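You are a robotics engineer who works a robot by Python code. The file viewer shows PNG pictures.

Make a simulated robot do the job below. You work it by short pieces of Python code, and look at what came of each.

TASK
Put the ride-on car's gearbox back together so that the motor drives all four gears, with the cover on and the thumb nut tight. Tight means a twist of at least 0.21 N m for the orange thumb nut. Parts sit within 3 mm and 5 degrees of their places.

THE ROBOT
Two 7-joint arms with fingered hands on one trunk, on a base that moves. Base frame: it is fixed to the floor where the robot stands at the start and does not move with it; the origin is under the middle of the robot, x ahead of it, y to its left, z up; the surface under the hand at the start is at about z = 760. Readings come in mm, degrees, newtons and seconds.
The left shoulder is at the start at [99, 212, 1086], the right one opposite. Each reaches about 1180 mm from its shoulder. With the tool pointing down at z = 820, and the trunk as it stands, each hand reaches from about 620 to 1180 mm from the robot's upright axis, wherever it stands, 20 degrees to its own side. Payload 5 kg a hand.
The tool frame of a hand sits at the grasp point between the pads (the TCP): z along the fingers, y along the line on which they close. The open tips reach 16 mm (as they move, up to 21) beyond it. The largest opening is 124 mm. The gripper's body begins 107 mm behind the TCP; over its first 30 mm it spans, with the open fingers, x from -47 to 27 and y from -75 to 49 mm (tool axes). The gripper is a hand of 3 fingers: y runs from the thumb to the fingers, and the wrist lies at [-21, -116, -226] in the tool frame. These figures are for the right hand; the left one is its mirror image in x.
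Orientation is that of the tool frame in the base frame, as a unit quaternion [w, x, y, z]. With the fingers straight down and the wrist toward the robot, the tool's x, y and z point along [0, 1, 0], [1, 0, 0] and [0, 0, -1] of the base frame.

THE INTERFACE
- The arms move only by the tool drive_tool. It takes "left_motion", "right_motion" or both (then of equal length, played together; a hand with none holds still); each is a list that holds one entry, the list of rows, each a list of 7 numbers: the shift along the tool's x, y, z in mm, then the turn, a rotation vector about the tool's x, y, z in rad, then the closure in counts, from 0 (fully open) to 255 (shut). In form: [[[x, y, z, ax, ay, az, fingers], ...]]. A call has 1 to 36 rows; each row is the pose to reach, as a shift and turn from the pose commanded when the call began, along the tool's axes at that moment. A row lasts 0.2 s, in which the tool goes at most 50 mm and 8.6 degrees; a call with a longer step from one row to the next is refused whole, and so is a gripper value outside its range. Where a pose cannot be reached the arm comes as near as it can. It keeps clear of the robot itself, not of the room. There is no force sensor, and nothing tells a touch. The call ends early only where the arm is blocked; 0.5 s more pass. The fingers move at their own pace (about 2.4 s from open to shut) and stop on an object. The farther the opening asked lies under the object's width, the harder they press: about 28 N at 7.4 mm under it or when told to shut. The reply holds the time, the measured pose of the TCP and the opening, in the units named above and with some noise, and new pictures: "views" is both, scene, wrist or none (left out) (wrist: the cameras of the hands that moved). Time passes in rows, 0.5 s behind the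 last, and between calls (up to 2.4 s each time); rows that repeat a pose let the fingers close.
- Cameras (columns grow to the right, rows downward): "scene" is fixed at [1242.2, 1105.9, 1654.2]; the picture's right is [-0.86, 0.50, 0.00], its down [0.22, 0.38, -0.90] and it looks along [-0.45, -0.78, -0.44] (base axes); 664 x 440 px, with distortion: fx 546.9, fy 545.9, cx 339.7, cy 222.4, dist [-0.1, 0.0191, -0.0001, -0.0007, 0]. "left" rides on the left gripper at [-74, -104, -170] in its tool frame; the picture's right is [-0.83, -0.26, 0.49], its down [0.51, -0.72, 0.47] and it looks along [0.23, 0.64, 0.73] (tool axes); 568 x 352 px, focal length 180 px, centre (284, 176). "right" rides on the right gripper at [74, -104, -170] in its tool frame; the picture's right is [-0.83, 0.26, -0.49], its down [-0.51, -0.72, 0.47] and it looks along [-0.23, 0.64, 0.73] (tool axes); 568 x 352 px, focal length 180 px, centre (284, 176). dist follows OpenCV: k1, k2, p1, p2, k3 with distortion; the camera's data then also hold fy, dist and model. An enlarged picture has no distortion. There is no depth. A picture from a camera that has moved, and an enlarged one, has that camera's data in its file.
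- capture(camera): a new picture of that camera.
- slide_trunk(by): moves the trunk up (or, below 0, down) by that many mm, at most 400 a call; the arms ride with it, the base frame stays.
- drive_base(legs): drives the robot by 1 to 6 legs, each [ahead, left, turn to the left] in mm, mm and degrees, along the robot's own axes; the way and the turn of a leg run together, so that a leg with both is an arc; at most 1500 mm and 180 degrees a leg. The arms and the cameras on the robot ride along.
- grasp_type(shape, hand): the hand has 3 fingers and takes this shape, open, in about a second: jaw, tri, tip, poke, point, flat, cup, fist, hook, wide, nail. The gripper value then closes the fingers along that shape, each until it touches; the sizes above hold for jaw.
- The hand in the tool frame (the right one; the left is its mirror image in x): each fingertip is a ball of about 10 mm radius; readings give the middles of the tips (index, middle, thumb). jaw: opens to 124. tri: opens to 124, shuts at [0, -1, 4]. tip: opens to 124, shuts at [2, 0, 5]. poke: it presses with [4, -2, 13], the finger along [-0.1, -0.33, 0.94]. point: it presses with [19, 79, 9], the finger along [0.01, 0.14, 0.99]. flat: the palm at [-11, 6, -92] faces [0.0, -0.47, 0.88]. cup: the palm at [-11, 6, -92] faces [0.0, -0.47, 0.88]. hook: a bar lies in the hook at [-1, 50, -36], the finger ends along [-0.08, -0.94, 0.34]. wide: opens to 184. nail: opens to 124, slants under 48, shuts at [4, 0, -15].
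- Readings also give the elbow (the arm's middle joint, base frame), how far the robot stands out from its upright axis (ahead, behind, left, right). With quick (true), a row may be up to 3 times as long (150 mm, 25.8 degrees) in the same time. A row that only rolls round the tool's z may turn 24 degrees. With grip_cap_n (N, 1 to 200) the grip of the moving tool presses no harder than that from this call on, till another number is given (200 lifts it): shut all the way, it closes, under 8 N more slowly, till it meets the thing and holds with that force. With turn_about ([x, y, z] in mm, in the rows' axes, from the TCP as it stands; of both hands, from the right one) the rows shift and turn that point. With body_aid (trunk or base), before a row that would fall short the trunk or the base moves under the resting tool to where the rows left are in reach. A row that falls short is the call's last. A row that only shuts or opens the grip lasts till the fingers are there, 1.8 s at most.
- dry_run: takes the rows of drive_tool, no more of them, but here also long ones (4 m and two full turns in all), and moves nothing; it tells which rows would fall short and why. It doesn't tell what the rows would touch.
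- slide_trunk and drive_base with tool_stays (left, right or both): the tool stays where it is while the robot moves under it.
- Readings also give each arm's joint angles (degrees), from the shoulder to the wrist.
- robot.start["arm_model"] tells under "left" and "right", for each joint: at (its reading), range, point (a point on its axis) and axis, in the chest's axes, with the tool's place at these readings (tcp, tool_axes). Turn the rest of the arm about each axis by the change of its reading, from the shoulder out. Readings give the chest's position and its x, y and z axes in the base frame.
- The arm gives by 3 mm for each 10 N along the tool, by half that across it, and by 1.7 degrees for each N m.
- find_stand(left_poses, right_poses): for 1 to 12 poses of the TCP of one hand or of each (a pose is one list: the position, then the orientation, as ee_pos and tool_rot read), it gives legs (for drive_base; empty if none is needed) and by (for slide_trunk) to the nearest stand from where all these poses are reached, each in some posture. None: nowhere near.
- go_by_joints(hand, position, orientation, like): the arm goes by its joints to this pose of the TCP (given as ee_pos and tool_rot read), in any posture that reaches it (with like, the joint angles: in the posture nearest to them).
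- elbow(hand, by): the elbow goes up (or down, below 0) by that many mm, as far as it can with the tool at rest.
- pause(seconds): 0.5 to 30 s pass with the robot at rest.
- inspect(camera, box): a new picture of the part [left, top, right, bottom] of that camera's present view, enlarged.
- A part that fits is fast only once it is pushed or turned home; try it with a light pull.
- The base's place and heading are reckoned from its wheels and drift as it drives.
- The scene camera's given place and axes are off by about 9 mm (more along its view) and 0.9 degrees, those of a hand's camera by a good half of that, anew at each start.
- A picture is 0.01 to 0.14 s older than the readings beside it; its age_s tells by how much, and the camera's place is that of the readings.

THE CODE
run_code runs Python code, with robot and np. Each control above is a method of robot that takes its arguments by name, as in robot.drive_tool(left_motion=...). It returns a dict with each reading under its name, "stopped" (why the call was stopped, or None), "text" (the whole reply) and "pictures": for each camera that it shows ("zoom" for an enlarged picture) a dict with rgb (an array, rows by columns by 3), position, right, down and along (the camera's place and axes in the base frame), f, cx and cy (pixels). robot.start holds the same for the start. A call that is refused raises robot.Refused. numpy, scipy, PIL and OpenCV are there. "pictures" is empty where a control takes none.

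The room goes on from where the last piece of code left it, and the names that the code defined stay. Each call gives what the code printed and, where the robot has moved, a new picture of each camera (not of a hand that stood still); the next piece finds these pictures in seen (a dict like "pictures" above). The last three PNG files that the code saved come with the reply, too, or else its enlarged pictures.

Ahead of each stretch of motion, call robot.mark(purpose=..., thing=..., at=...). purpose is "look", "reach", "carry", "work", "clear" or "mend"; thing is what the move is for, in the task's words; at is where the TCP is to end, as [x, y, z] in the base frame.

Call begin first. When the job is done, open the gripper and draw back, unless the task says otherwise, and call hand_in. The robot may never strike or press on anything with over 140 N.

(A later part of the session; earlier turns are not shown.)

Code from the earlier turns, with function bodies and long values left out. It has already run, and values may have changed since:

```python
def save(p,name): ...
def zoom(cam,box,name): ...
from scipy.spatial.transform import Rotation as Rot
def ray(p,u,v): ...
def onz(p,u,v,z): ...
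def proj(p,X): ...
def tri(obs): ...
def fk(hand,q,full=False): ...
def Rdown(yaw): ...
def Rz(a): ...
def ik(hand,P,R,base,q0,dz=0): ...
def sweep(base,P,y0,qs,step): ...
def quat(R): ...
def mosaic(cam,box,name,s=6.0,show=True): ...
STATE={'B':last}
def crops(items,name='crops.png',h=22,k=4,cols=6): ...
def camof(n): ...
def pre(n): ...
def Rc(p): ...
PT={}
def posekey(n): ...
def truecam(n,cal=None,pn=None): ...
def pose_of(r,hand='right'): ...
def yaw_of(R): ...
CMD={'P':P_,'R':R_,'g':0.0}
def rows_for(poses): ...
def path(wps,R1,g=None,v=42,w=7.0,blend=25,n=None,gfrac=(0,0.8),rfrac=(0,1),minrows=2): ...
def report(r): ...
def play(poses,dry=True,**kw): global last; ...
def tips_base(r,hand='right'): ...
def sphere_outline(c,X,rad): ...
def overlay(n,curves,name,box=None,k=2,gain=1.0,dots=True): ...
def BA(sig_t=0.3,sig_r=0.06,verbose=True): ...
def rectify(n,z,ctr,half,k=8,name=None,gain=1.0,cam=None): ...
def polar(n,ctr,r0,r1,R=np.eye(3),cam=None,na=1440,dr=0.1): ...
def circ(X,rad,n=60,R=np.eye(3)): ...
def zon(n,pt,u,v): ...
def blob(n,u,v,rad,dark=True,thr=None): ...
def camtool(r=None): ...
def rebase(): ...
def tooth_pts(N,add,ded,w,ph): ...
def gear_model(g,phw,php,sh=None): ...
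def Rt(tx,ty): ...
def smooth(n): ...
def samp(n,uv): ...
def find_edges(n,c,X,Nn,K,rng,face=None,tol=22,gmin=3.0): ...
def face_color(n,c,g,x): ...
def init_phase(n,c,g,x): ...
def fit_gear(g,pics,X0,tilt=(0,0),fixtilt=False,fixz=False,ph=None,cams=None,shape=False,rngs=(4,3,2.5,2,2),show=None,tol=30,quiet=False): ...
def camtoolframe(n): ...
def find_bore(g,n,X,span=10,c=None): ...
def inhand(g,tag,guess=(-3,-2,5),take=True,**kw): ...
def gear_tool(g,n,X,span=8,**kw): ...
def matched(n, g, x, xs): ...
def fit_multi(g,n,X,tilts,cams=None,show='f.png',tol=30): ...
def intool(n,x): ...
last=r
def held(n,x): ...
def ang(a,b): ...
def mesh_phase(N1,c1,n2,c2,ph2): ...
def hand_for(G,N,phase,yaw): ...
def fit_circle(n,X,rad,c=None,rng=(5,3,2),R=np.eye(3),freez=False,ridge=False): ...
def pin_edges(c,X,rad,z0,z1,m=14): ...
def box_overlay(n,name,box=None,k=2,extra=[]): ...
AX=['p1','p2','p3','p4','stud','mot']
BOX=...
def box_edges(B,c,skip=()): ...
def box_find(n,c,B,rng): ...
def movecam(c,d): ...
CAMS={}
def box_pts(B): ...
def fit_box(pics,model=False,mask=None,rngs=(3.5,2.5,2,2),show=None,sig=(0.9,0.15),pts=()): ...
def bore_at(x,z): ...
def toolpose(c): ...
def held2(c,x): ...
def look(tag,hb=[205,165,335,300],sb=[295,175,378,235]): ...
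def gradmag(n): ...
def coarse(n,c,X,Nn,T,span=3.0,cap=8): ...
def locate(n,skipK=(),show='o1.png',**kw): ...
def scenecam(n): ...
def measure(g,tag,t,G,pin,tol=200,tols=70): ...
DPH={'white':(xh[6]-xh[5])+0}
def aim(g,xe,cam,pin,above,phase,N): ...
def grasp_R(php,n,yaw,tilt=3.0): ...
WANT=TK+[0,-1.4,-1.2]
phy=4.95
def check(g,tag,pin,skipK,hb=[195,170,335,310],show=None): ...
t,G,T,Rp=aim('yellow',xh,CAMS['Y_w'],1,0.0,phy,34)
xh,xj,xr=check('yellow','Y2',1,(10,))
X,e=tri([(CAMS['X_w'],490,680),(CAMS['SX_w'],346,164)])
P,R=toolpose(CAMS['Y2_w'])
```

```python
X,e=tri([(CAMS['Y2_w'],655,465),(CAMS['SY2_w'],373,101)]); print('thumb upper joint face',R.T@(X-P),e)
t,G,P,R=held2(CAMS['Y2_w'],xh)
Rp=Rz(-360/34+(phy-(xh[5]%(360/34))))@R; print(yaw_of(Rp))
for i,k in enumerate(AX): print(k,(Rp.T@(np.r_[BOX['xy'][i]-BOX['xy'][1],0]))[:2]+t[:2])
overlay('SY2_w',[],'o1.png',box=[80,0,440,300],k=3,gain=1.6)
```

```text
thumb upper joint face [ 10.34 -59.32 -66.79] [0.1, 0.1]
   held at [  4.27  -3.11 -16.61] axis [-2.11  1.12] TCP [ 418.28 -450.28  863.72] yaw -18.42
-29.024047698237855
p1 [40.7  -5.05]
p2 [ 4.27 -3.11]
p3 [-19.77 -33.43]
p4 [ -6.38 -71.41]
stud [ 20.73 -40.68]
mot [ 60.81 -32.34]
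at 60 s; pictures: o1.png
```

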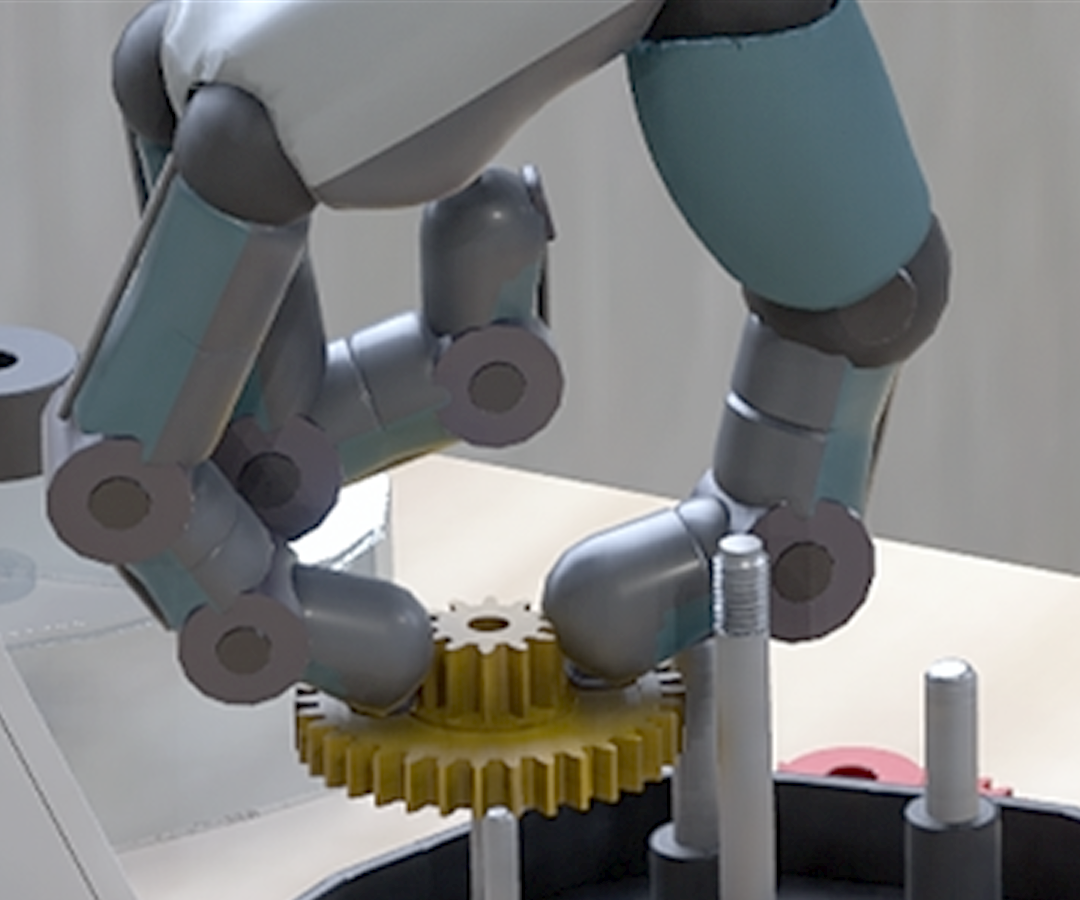

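```python
CMD['P'],CMD['R']=P,R
ax=np.r_[BOX['xy'][1],0]+[0.05,0.0,0]; z0=xh[2]
def at(z,Rr): return np.r_[ax[:2],z]-Rr@t
Rh=Rot.from_matrix([R,Rp]).mean().as_matrix()
ps=[(at(z0-1,Rh),Rh,255),(at(z0-3,Rp),Rp,255)]+[(at(z,Rp),Rp,255) for z in (873,867,861,856,853,850.5,848,845.5)]
r=play(ps); STATE['Y3']=last
mosaic('right',[195,170,335,310],'Y3_w'); mosaic('scene',[295,180,378,240],'SY3_w',s=8); scenecam('SY3_w')
locate('Y3_w',skipK=(10,1,11,21,2,12,22),show=None); xh,xj,xr=measure('yellow','Y3',t,G,1); held2(CAMS['Y3_w'],xh)
```

```text
dry: every row is in reach
right fingertips at the last pose, as now bent (base frame): [[435.0, -454.0, 845.0], [407.0, -459.0, 900.0], [402.0, -438.0, 846.0]]
t 62.4 stopped None P [ 419.1 -450.7  828.5] yaw -29.18 dP [ 1.16 -0.35 -0.52] dR [ 0.09 -0.1  -0.15] gap 16.2 tips [[4.6, 15.7, -15.2], [-12.9, -3.1, -71.0], [3.1, -19.4, -18.4]] q [19.3, 60.0, 44.3, 99.0, 52.5, -78.0, 14.4] elbow [-88.4, -281.0, 867.6] chest [-65.5, 353.8, 1095.9]
coarse [ 0.69 -0.24  0.3 ]
Y3_w dcam [ 0.36  0.14  0.23  0.07  0.05 -0.22] edges 234
med 0.26
yellow ['Y3_w'] x [ 416.58 -444.98  844.73    1.52   -0.59    5.05   19.12] n [316] med res 0.17 
yellow ['SY3_w'] x [ 415.76 -446.01  844.73    1.52   -0.59    4.82   19.04] n [101] med res 0.27 
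yellow ['Y3_w', 'SY3_w'] x [ 416.38 -444.62  845.32    1.23   -0.35    4.91   19.15] n [319, 365] med res 0.31 
hand bore bottom - pin [0.13 0.33] above pin top -41.81
joint bore bottom - pin [-0.15  0.59] above pin top -41.23
ray+scene lateral bore bottom - pin [-0.01  0.58] above pin top -41.48
scene lateral offset 0.28 [-0.88  0.47  0.  ]
   held at [  4.31  -3.49 -16.62] axis [-1.41  2.57] TCP [ 418.13 -450.73  828.26] yaw -29.26
at 62 s; pictures: scene, right, Y3_w.png, SY3_w.png, f.png
```

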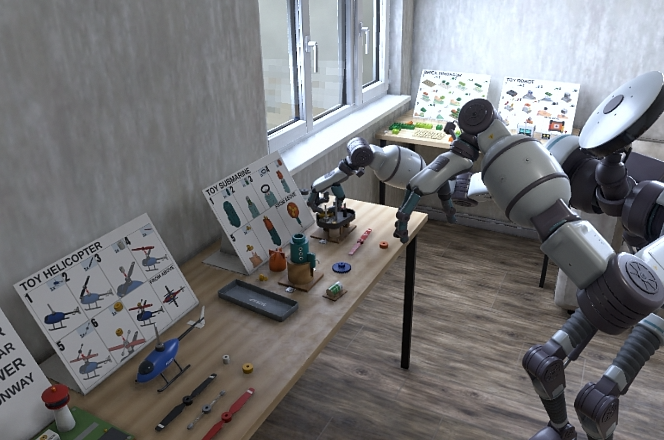

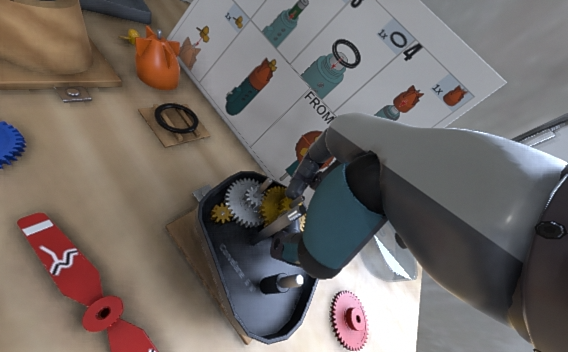

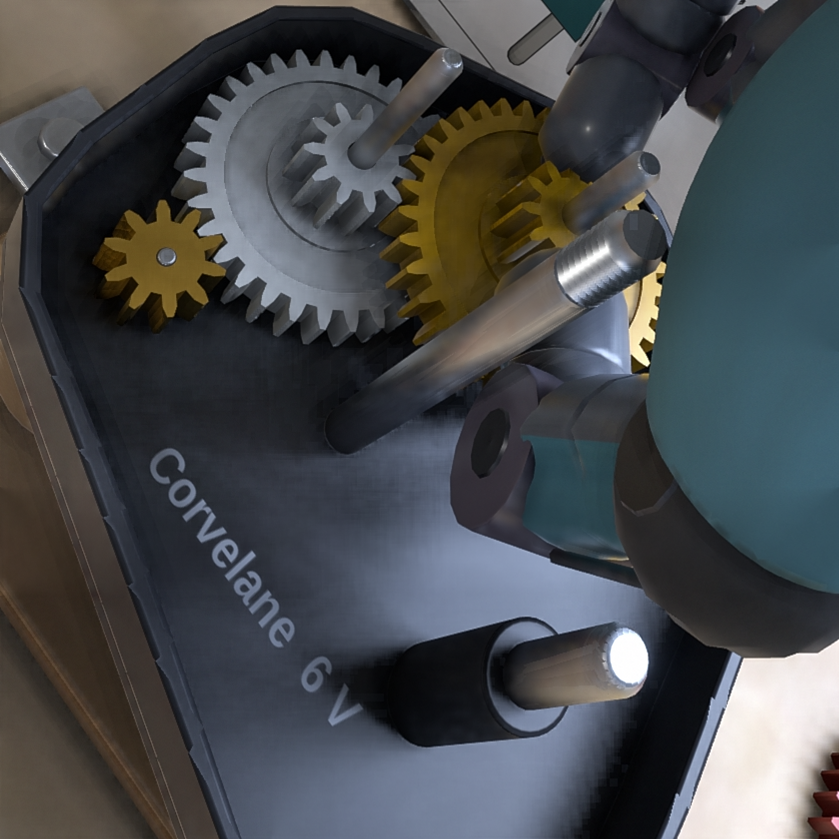

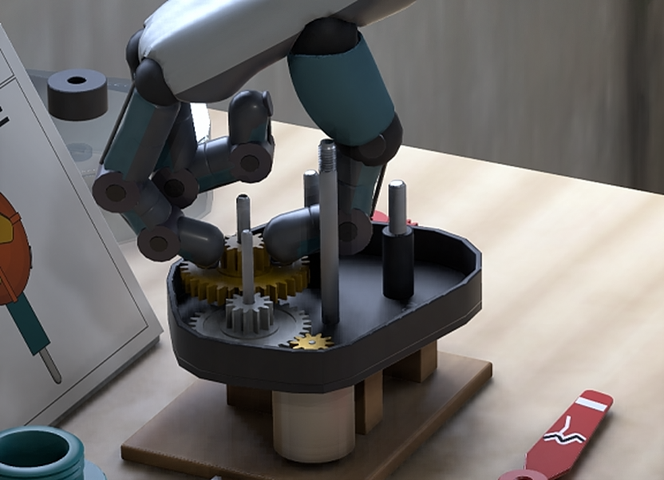

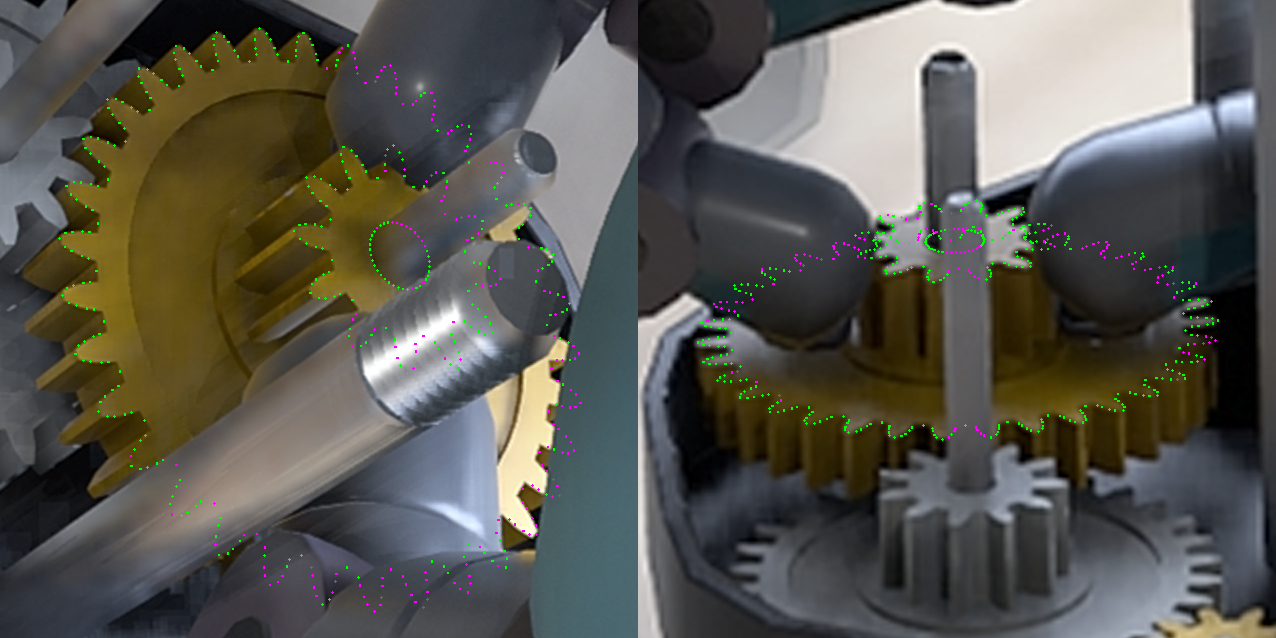

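```python
P,R=toolpose(CAMS['Y3_w']); CMD['P'],CMD['R']=P,R
xb=fit_gear('blue',['E_b','s_blue'],PT['blue'],fixtilt=True,tol=80)
robot.mark(purpose='clear',thing='yellow gear',at=(P+[0,0,82]).round(1).tolist())
T0=P+[0,0,-0.8]
r=play([(T0,R,255),(T0,R,206)]+[(P+[0,0,z],R,206) for z in (4,16,36,58,75,82)],dry=False)
mosaic('right',[195,170,335,310],'Y4_w'); mosaic('scene',[310,190,360,232],'SY4_w',s=12); scenecam('SY4_w')
Rg=grasp_R(xb[6],12,-35); T=xb[:3]-Rg@WANT+[0,0,28]; print(yaw_of(Rg),T)
ps=path([[455,-330,912],[T[0],T[1],835],T],Rg,g=195,v=36,blend=30)
for p in ps: print(p[0].round(0),end=' ')
print(robot.dry_run(right_motion=[rows_for(ps)])['text'])
locate('Y4_w',skipK=(10,11,21),show=None)
xy4=fit_gear('yellow',['Y4_w','SY4_w'],np.r_[BOX['xy'][1],843.3],cams=CAMS,tol=150,ph=(5.05,19.1),show='f.png'); print('yellow above seat',xy4[2]-19-BOX['zb']-BOX['dz'])
```

```text
blue ['E_b', 's_blue'] x [ 501.02 -189.88  779.12   -0.12   -0.      3.61   13.6 ] n [461, 501] med res 0.16 
t 64.9 stopped None P [ 418.9 -449.2  909.9] yaw -29.08 dP [ 0.77  1.53 -0.36] dR [-0.02 -0.03  0.19] gap 24.1 tips [[4.7, 22.1, -14.3], [-12.9, -3.9, -56.3], [2.5, -22.6, -16.0]] q [21.6, 65.2, 47.5, 98.9, 56.1, -84.2, 15.3] elbow [-68.3, -304.2, 908.2] chest [-65.6, 353.8, 1095.9]
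-34.40040268757018 [ 501.65 -194.81  791.79]
[ 421. -440.  910.] [ 428. -417.  911.] [ 438. -387.  911.] [ 447. -356.  912.] [ 457. -326.  907.] [ 466. -298.  894.] [ 475. -272.  879.] [ 484. -245.  864.] [ 493. -219.  849.] [ 501. -197.  827.] [ 502. -195.  803.] [ 502. -195.  792.] every row is in reach
right fingertips at the last pose, as now bent (base frame): [[522.0, -202.0, 807.0], [488.0, -201.0, 848.0], [484.0, -178.0, 806.0]]
coarse [-0.28 -0.47  0.11]
Y4_w dcam [ 0.44 -0.05 -0.39 -0.02  0.04 -0.19] edges 317
med 0.27
yellow ['Y4_w', 'SY4_w'] x [ 416.5  -444.48  843.31   -0.02    0.04    5.89   20.  ] n [458, 415] med res 0.22 
yellow above seat 0.12076291732455147
at 65 s; pictures: scene, right, Y4_w.png, SY4_w.png, f.png
```

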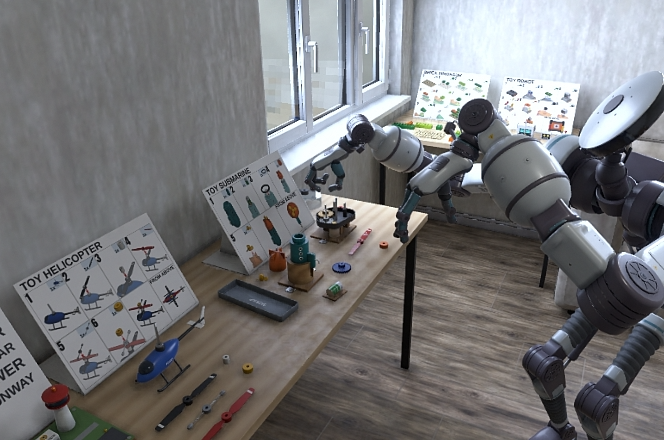

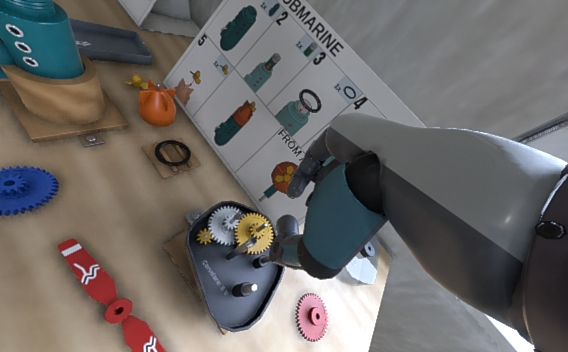

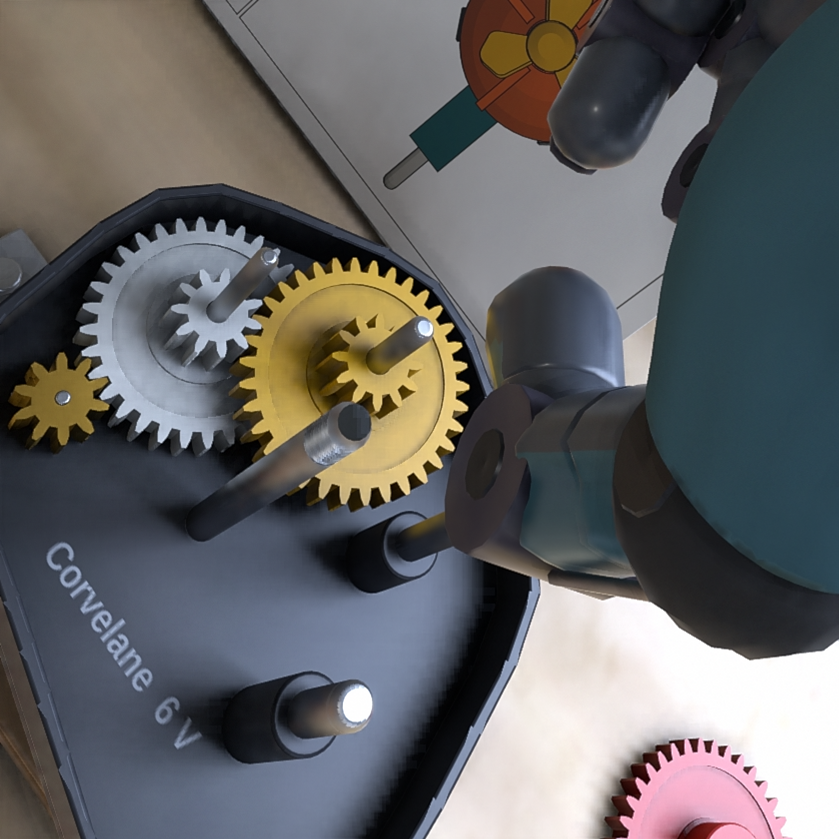

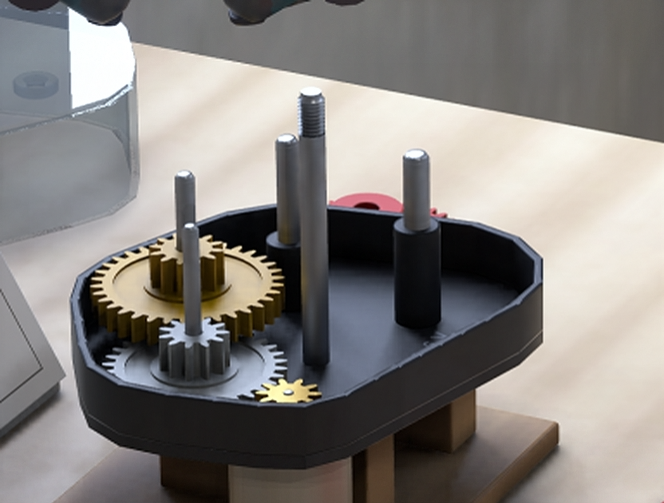

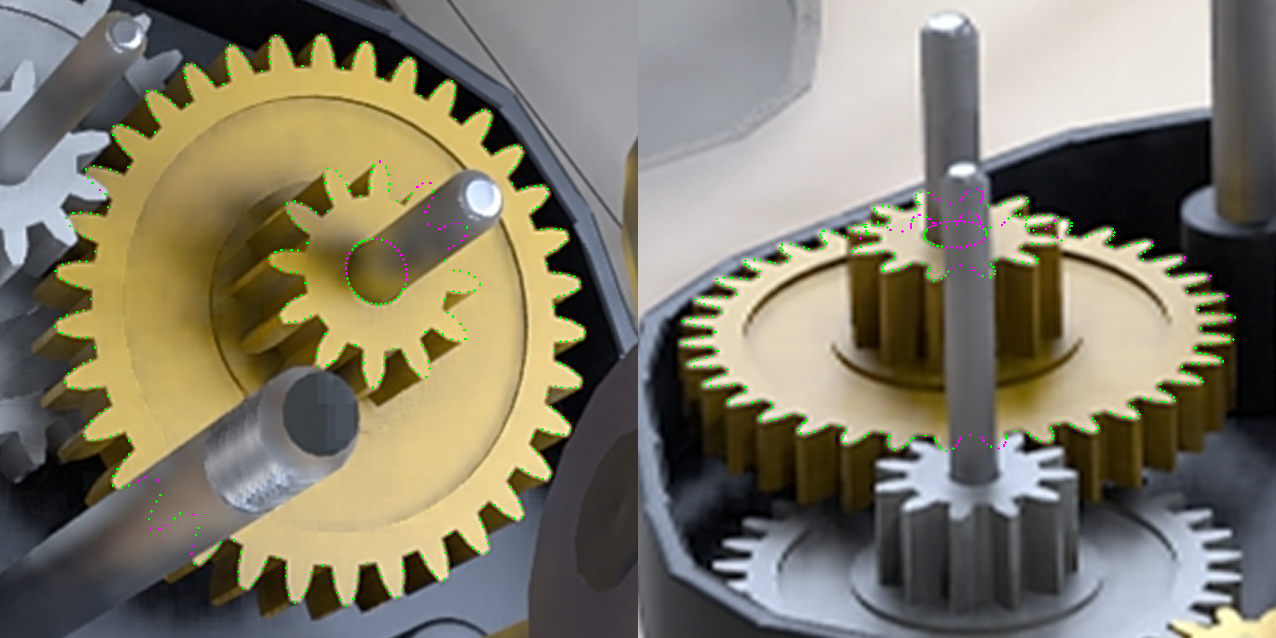

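```python
robot.mark(purpose='reach',thing='blue gear',at=T.round(1).tolist())
r=play(ps,dry=False)
mosaic('right',[230,160,334,262],'b1_w',show=False)
xu,t_,Rm=gear_tool('blue','b1_w',xb[:3],fixtilt=True,tol=120,show='f.png')
```

```text
t 67.9 stopped None P [ 500.3 -194.5  792.7] yaw -34.15 dP [-1.35  0.31  0.91] dR [-0.05 -0.12  0.25] gap 27.8 tips [[4.2, 24.0, -13.5], [-12.9, -3.9, -56.3], [3.0, -25.3, -15.6]] q [33.4, 74.4, 3.5, 120.2, 41.1, -79.3, 63.3] elbow [-17.8, -318.3, 956.8] chest [-65.7, 353.9, 1096.4]
blue ['b1_w'] x [ 501.59 -189.19  779.6     0.     -0.      3.63   13.66] n [371] med res 0.15 
   in cam-tool [ 5.07 -4.58 12.71] tilt in tool [-0.05  3.16] TCP by cam [ 501.97 -195.54  792.55]
at 68 s; pictures: scene, right, f.png
```

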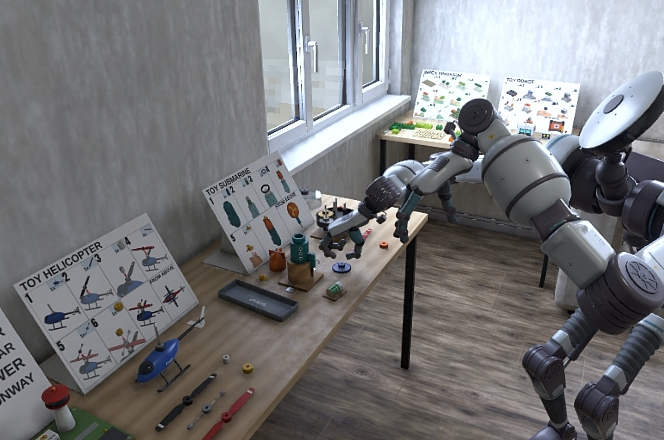

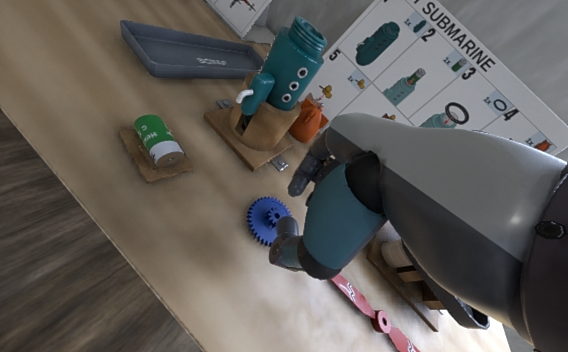

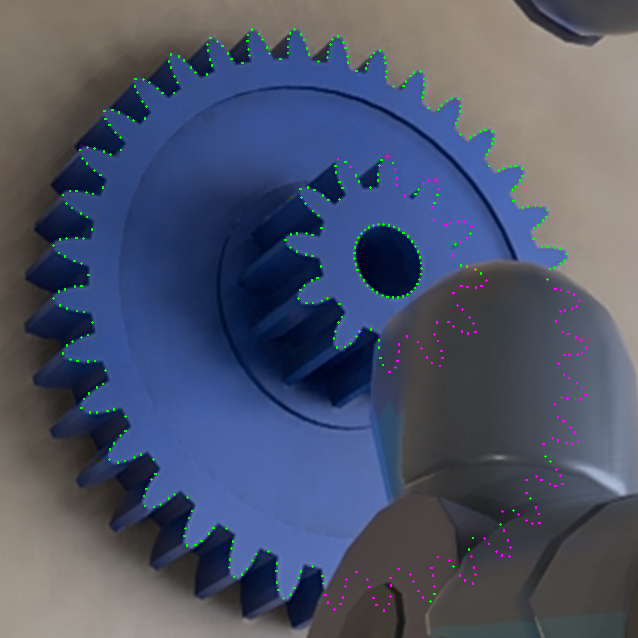

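```python
WANT=np.array([3.9,-2.8,-16.3])
P,R=camtoolframe('b1_w'); CMD['P'],CMD['R']=P,R
Rg=grasp_R(xu[6],12,-35); T=xu[:3]-Rg@WANT; print(T-P)
r=play(path([T+[0,0,14],T],Rg,v=9,blend=6,rfrac=(0,0.5)),dry=False)
mosaic('right',[245,160,339,262],'b2_w',show=False); mosaic('scene',[318,245,368,283],'Sb2_w',s=13)
P,Rm=camtoolframe('b2_w'); x,t_,Rm=gear_tool('blue','b2_w',P+Rm@WANT,span=4,tol=120,show='f.png')
```

```text
[  0.44   1.08 -29.08]
t 69.2 stopped None P [ 500.7 -192.5  762.2] yaw -34.67 dP [-1.71  1.97 -1.27] dR [-0.04 -0.13 -0.32] gap 28.3 tips [[4.2, 24.0, -13.5], [-12.9, -3.9, -56.3], [3.3, -25.9, -17.5]] q [33.3, 72.5, 1.0, 119.4, 38.0, -78.2, 64.1] elbow [-20.9, -314.2, 941.1] chest [-65.8, 353.9, 1096.4]
blue ['b2_w'] x [ 500.35 -188.51  779.75    0.1    -0.06    3.64   13.63] n [379] med res 0.13 
   in cam-tool [  2.93  -2.91 -16.01] tilt in tool [-0.15  3.11] TCP by cam [ 501.78 -193.07  763.93]
at 69 s; pictures: scene, right, Sb2_w.png, f.png
```

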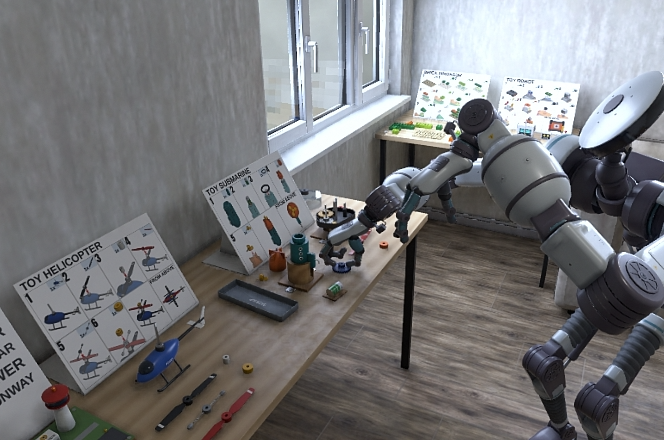

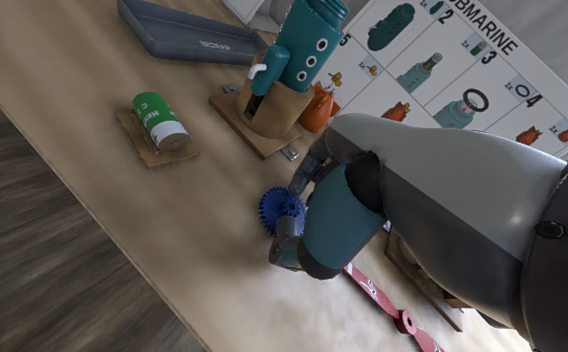

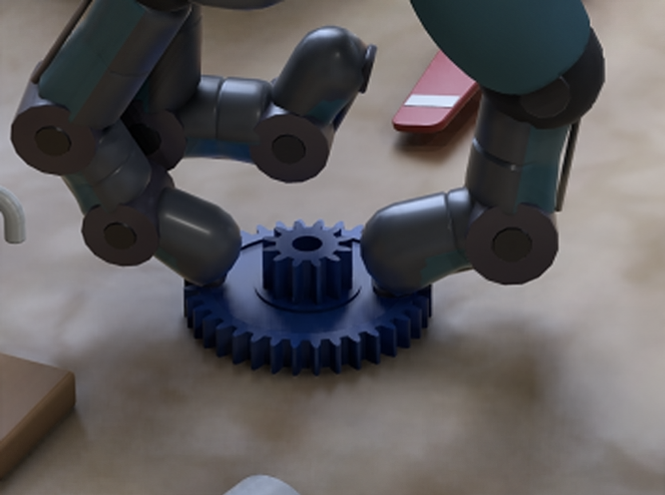

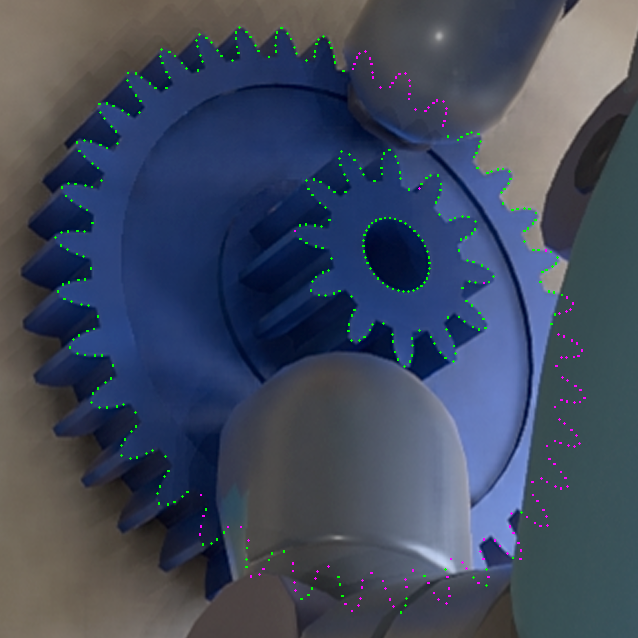

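```python
R=CMD['R']; T=CMD['P']+R@[-0.6,0,0]+[0,0,-0.4]
r=play([(T,R,195)]+[(T,R,255)]*3,dry=False,grip_cap_n=10)
robot.mark(purpose='carry',thing='blue gear',at=(T+[0,0,16]).round(1).tolist())
r=play([(T+[0,0,z],R,255) for z in (3,9,16)],dry=False)
mosaic('right',[245,160,339,262],'b3_w',show=False); mosaic('scene',[318,241,368,279],'Sb3_w',s=13)
P,Rm=camtoolframe('b3_w'); X=find_bore('blue','b3_w',P+Rm@np.array([4,-3,-16.5]),span=4)
x=fit_multi('blue','b3_w',X,[(0,0),(3,0),(-3,0),(0,3),(0,-3)],tol=200); t,G,P,R=held2(truecam('b3_w'),x); DPH['blue']=x[6]-x[5]
phb=mesh_phase(36,BOX['xy'][2],12,BOX['xy'][1],xy4[6]); Rp=hand_for(G,36,phb,-24); print(phb,yaw_of(Rp))
for i,k in enumerate(AX): print(k,(Rp.T@(np.r_[BOX['xy'][i]-BOX['xy'][2],0]))[:2]+t[:2])
```

```text
t 70.7 stopped None P [ 503.  -193.5  761.6] yaw -34.67 dP [ 0.93  1.46 -1.47] dR [-0.04 -0.13 -0.32] gap 17.7 tips [[5.0, 16.7, -14.8], [-13.0, -4.9, -63.0], [3.6, -20.6, -16.7]] q [33.4, 72.4, 0.9, 119.3, 38.0, -78.1, 64.0] elbow [-17.0, -314.1, 937.7] chest [-65.8, 353.9, 1096.4]
t 71.7 stopped None P [ 501.4 -192.9  777.9] yaw -34.67 dP [-0.67  2.06 -1.17] dR [-0.04 -0.13 -0.32] gap 16.4 tips [[5.9, 15.9, -15.4], [-12.9, -2.5, -71.5], [1.9, -21.3, -17.0]] q [34.1, 73.1, 1.7, 119.8, 39.3, -79.2, 63.8] elbow [-15.9, -316.2, 946.7] chest [-65.6, 353.8, 1096.4]
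blue ['b3_w'] x [ 501.41 -188.2   793.72    0.4    -0.07   -4.46   15.53] n [356] med res 0.19 
   held at [  3.48  -3.21 -16.09] axis [-0.43  3.2 ] TCP [ 502.77 -193.38  777.83] yaw -34.51
0.8172240619084477 -19.217062354034756
p1 [58.25 35.02]
p2 [22.01 30.72]
p3 [ 3.48 -3.21]
p4 [ 23.14 -38.33]
stud [44.63 -3.47]
mot [82.7  11.56]
at 72 s; pictures: scene, right, Sb3_w.png, f.png
```

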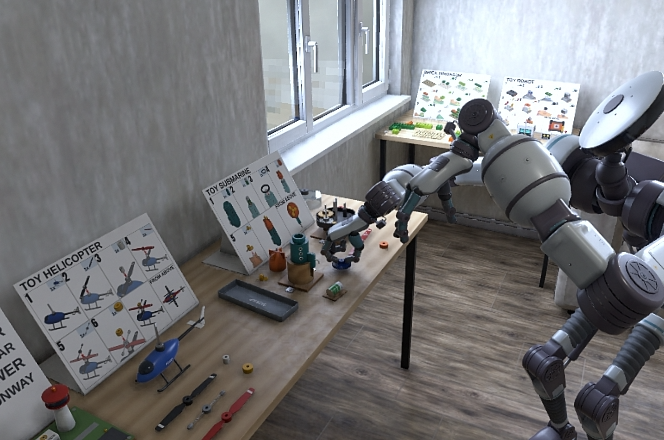

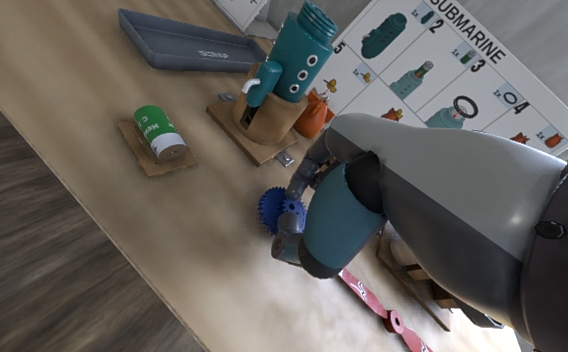

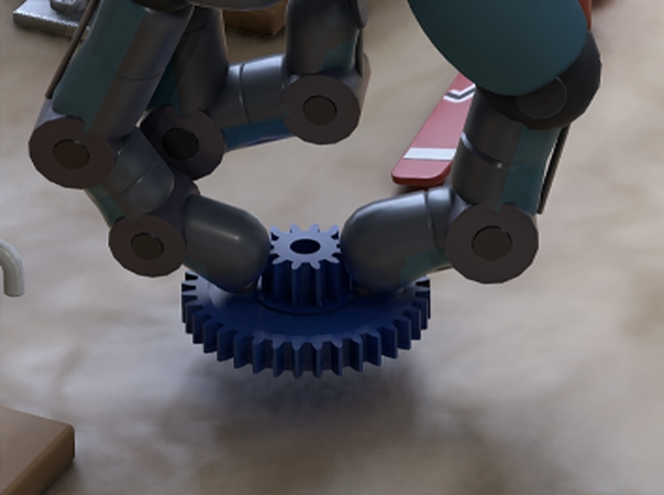

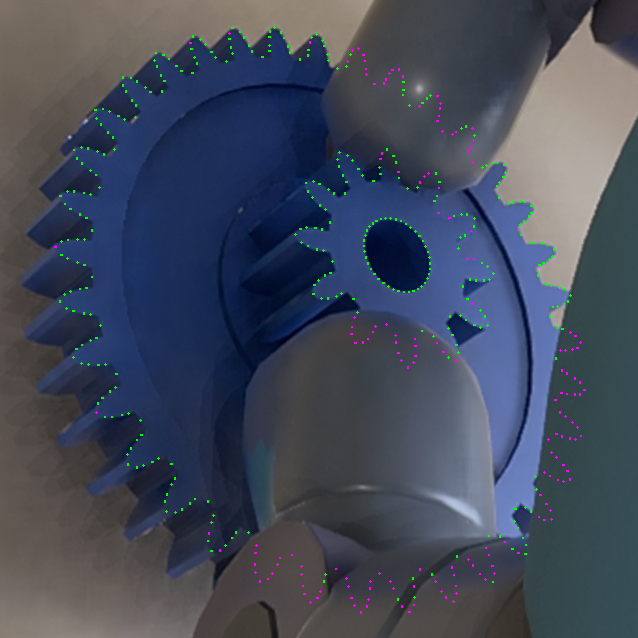

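```python
crops([('X_w','idx',592,272),('SX_w','idx',158,188),('b3_w','idx',290,92)],h=50,k=3)
Pq,Rq=toolpose(CAMS['X_w']); X,e=tri([(CAMS['X_w'],592,272),(CAMS['SX_w'],158,188)]); print('index joint near face',Rq.T@(X-Pq),e)
H=np.r_[BOX['xy'][2],BOX['zt']+19+22]-Rp@t; print(H)
CMD['P'],CMD['R']=P,R
ps=path([[P[0]-8,P[1]-12,860],[440,-320,920],[H[0],H[1],920],H],Rp,v=30,blend=30,rfrac=(0.05,0.7))
for p in ps: print(p[0].round(0),end=' ')
robot.mark(purpose='carry',thing='blue gear',at=H.round(1).tolist())
r=play(ps)
look('b4',hb=[185,150,335,300],sb=[300,170,383,235]); scenecam('Sb4_w')
```

```text
index joint near face [ 12.63  34.07 -19.15] [0.5, 0.5]
[ 381.14 -455.86  892.69]
[ 502. -195.  788.] [ 500. -198.  810.] [ 497. -203.  838.] [ 490. -216.  863.] [ 479. -239.  878.] [ 467. -263.  890.] [ 456. -287.  903.] [ 444. -311.  914.] [ 433. -337.  920.] [ 421. -364.  920.] [ 409. -391.  920.] [ 398. -418.  920.] [ 386. -445.  918.] [ 381. -456.  903.] [ 381. -456.  893.] dry: every row is in reach
right fingertips at the last pose, as now bent (base frame): [[396.0, -455.0, 909.0], [370.0, -466.0, 964.0], [361.0, -447.0, 909.0]]
t 75.2 stopped None P [ 379.1 -456.3  892.2] yaw -19.46 dP [-2.04 -0.44 -0.49] dR [ 0.03  0.16 -0.24] gap 16.3 tips [[5.9, 15.9, -15.4], [-12.9, -2.5, -71.5], [1.9, -21.3, -17.0]] q [18.4, 60.0, 54.2, 99.5, 60.8, -84.3, 0.9] elbow [-93.4, -287.2, 878.2] chest [-66.6, 354.8, 1098.9]
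at 75 s; pictures: scene, right, crops.png, b4_w.png, Sb4_w.png
```

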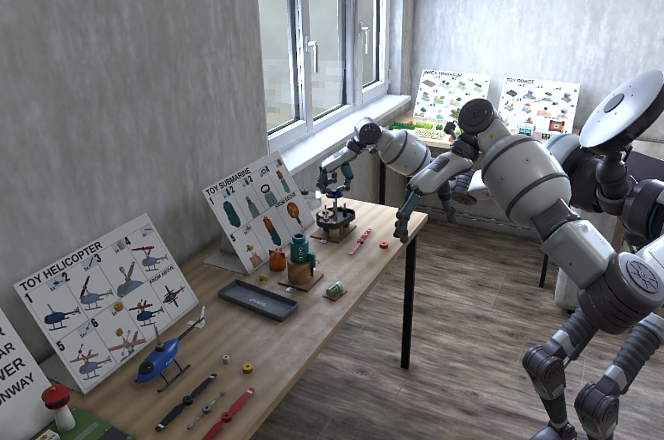

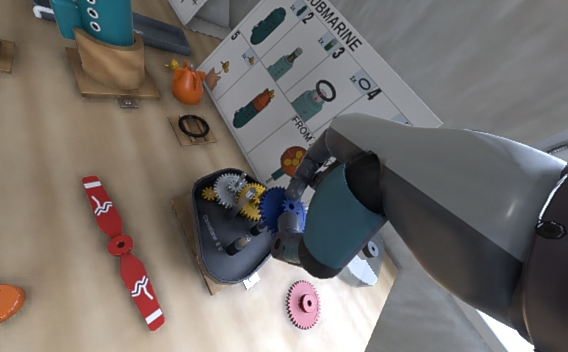

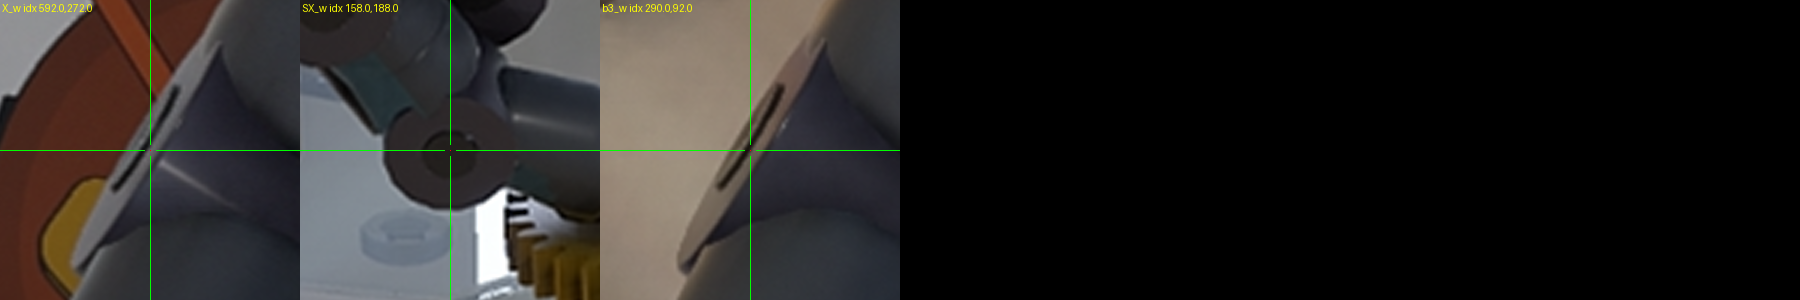

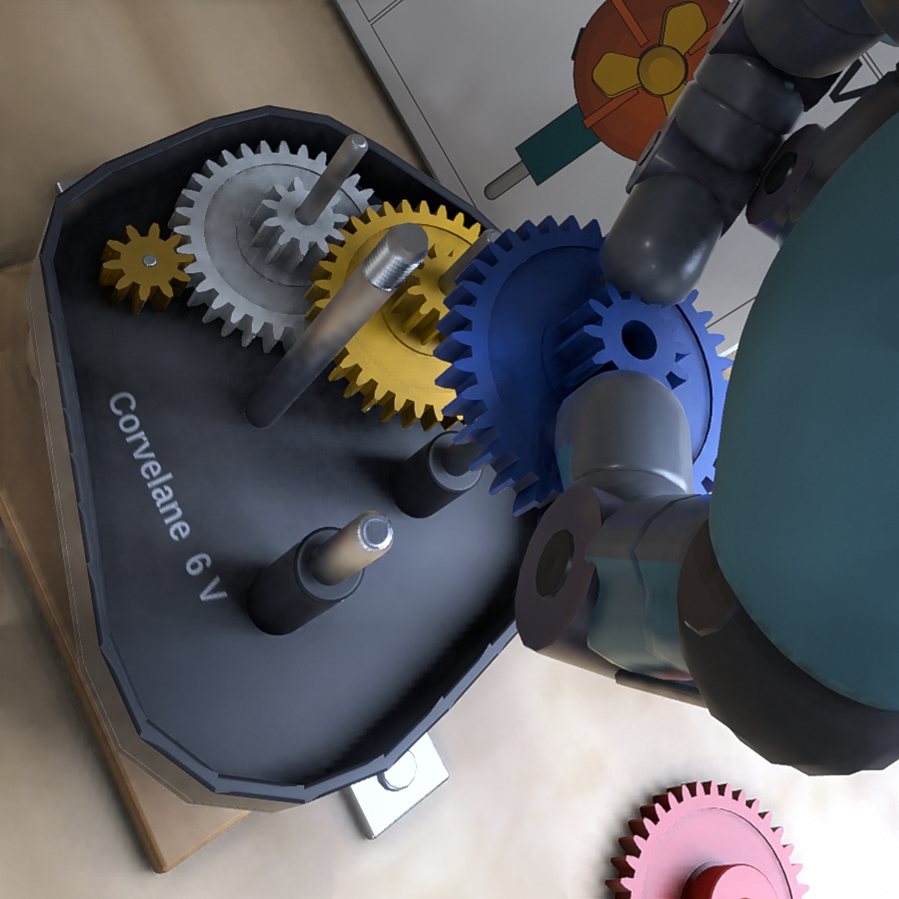

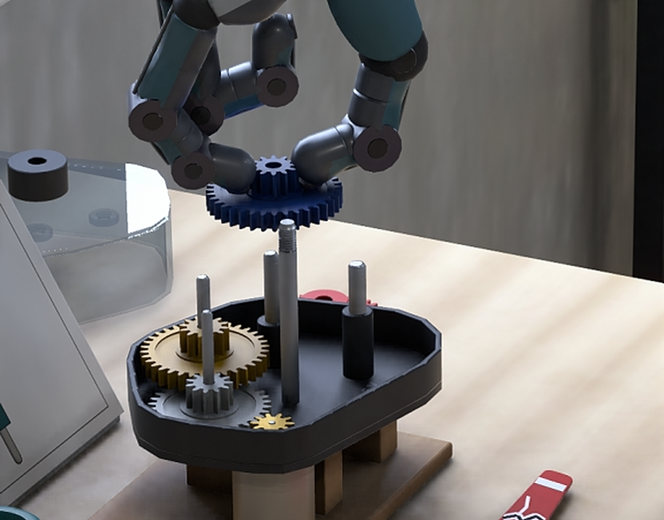

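```python
c=locate('b4_w',skipK=(10,11,21,1),pts=[('b4_w','p4',376,531),('b4_w','p1',358.5,143),('b4_w','mot',149.5,261)],show=None)
xh,xj,xr=measure('blue','b4',t,G,2)
t,G,T,Rp=aim('blue',xh,CAMS['b4_w'],2,1.8,phb,36)
robot.mark(purpose='carry',thing='blue gear',at=T.round(1).tolist())
r=play(path([T+[0,0,10],T],Rp,v=8,blend=6,rfrac=(0,0.6)),dry=False)
xh,xj,xr=check('blue','b5',2,(10,11,21,1),hb=[185,160,335,300],show='o1.png')
```

```text
coarse [-1.16  0.15  0.8 ]
b4_w dcam [ 0.72  0.32 -0.41 -0.04  0.1  -0.19] edges 281
med 0.33
blue ['b4_w'] x [ 375.93 -450.99  909.29    0.39    0.27   10.42   30.38] n [356] med res 0.22 
blue ['Sb4_w'] x [ 376.02 -451.38  909.29    0.39    0.27   10.21   30.45] n [148] med res 0.16 
blue ['b4_w', 'Sb4_w'] x [ 375.92 -450.98  909.32    0.32    0.28   10.39   30.34] n [357, 303] med res 0.28 
hand bore bottom - pin [-2.62  0.24] above pin top 22.74
joint bore bottom - pin [-2.63  0.22] above pin top 22.77
ray+scene lateral bore bottom - pin [-2.44  0.01] above pin top 22.41
scene lateral offset 2.13 [-0.87  0.49  0.  ]
   held at [  3.63  -3.21 -16.1 ] axis [-0.66  3.35] TCP [ 378.48 -455.86  893.4 ] yaw -19.57
   shift [  2.64  -0.2  -20.9 ] turn [-0.39 -0.27  0.4 ]
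t 76.7 stopped None P [ 381.6 -456.1  870.8] yaw -18.88 dP [ 0.48 -0.04 -1.71] dR [ 0.12 -0.15  0.28] gap 16.3 tips [[5.9, 15.9, -15.4], [-12.9, -2.5, -71.5], [1.9, -21.3, -17.0]] q [18.2, 58.6, 53.0, 99.5, 60.1, -82.2, -0.1] elbow [-101.3, -278.8, 868.2] chest [-66.6, 354.8, 1098.9]
coarse [ 0.47 -0.13  0.27]
b5_w dcam [-0.56  0.84 -0.01 -0.16 -0.17 -0.19] edges 251
med 0.34
blue ['b5_w'] x [ 379.19 -450.38  888.29    0.13   -0.31   11.01   31.04] n [358] med res 0.18 
blue ['Sb5_w'] x [ 379.37 -450.78  888.29    0.13   -0.31   11.19   31.23] n [153] med res 0.15 
blue ['b5_w', 'Sb5_w'] x [ 379.22 -450.42  888.25    0.06   -0.32   11.     31.01] n [359, 305] med res 0.26 
hand bore bottom - pin [0.84 0.77] above pin top 1.75
joint bore bottom - pin [0.87 0.7 ] above pin top 1.71
ray+scene lateral bore bottom - pin [1.07 0.47] above pin top 1.33
scene lateral offset -0.71 [-0.87  0.48  0.  ]
   held at [  3.66  -3.27 -16.18] axis [-0.74  3.35] TCP [ 382.   -455.37  872.39] yaw -19.02
at 77 s; pictures: scene, right, Sb5_w.png, o1.png, f.png
```

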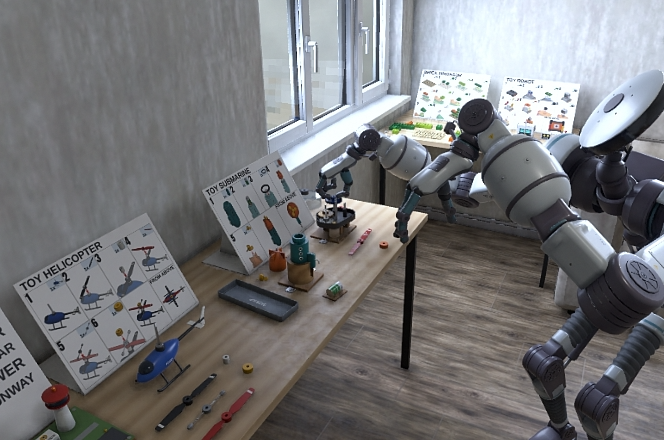

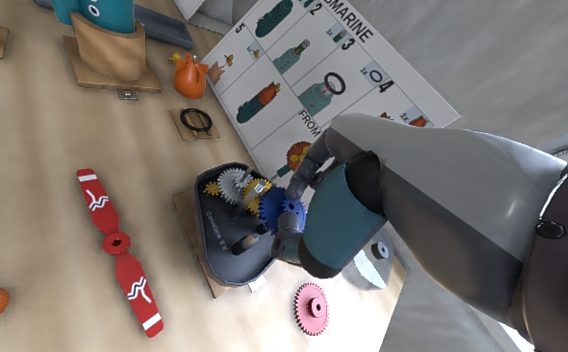

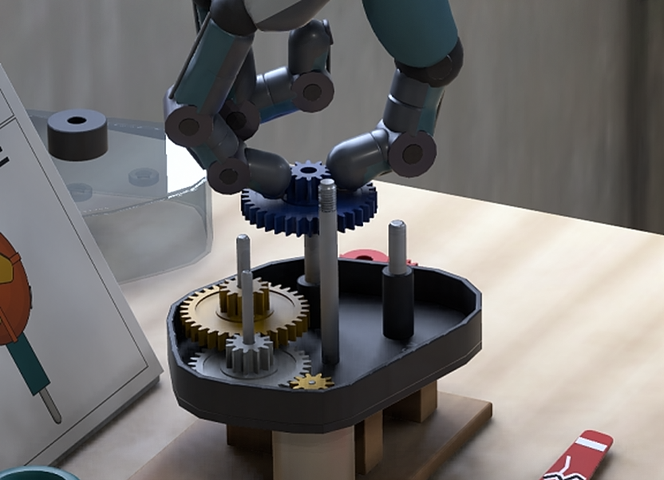

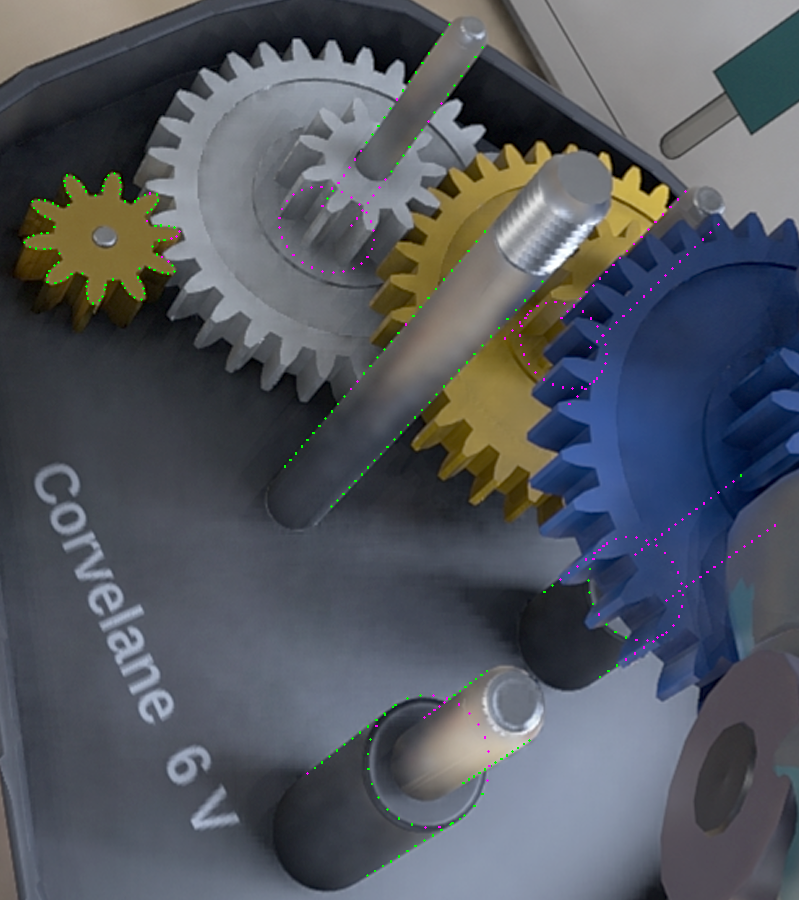

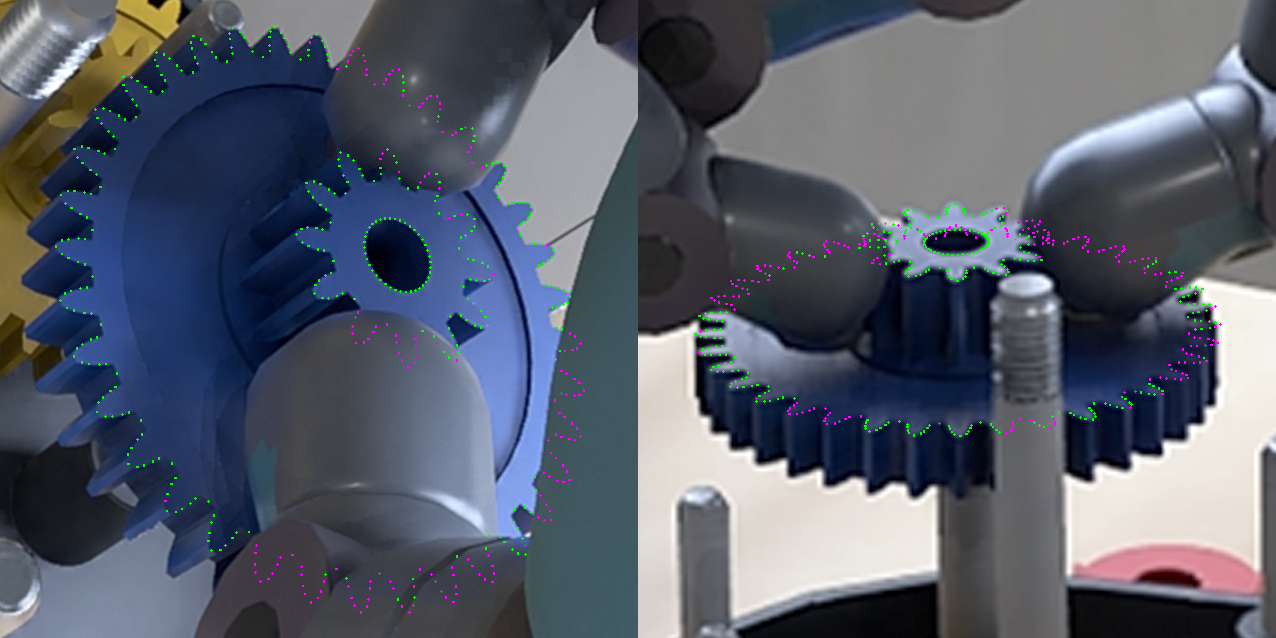

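```python
t,G,P,R=held2(CAMS['b5_w'],xh); CMD['P'],CMD['R']=P,R
Rp=Rz(-0.2)@R; T=P+np.array([-0.7,-0.55,-1.7])
robot.mark(purpose='carry',thing='blue gear',at=(T-[0,0,31]).round(1).tolist())
r=play([(T-[0,0,z],Rp,255) for z in (-1.4,-0.7,0.5,2,4,6)],dry=False)
xh,xj,xr=check('blue','b6',2,(10,11,21,1),hb=[185,160,335,300])
```

```text
held at [  3.66  -3.27 -16.18] axis [-0.74  3.35] TCP [ 382.   -455.37  872.39] yaw -19.02
t 78.4 stopped None P [ 381.  -456.3  863.2] yaw -18.88 dP [-0.3  -0.38 -1.49] dR [0.07 0.14 0.34] gap 16.3 tips [[5.9, 15.9, -15.4], [-12.9, -2.5, -71.5], [3.3, -19.4, -17.1]] q [18.0, 58.0, 52.8, 99.4, 59.9, -81.6, -0.4] elbow [-97.5, -280.7, 864.1] chest [-66.6, 354.8, 1098.9]
coarse [-0.23  2.08  0.61]
b6_w dcam [-0.36  0.03  0.12 -0.01 -0.12  0.  ] edges 252
med 0.35
blue ['b6_w'] x [ 378.58 -450.89  879.78    0.02   -0.31    9.38   29.34] n [352] med res 0.16 
blue ['Sb6_w'] x [ 378.36 -451.59  879.78    0.02   -0.31    9.76   29.7 ] n [143] med res 0.14 
blue ['b6_w', 'Sb6_w'] x [ 378.48 -450.79  879.97    0.03   -0.31    9.37   29.35] n [350, 385] med res 0.27 
hand bore bottom - pin [0.22 0.22] above pin top -6.77
joint bore bottom - pin [0.12 0.32] above pin top -6.57
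ray+scene lateral bore bottom - pin [0.33 0.09] above pin top -6.95
scene lateral offset -0.24 [-0.87  0.48  0.  ]
   held at [  4.17  -3.28 -15.95] axis [-0.66  3.31] TCP [ 381.21 -456.36  864.1 ] yaw -18.94
at 78 s; pictures: scene, right, Sb6_w.png, f.png
```

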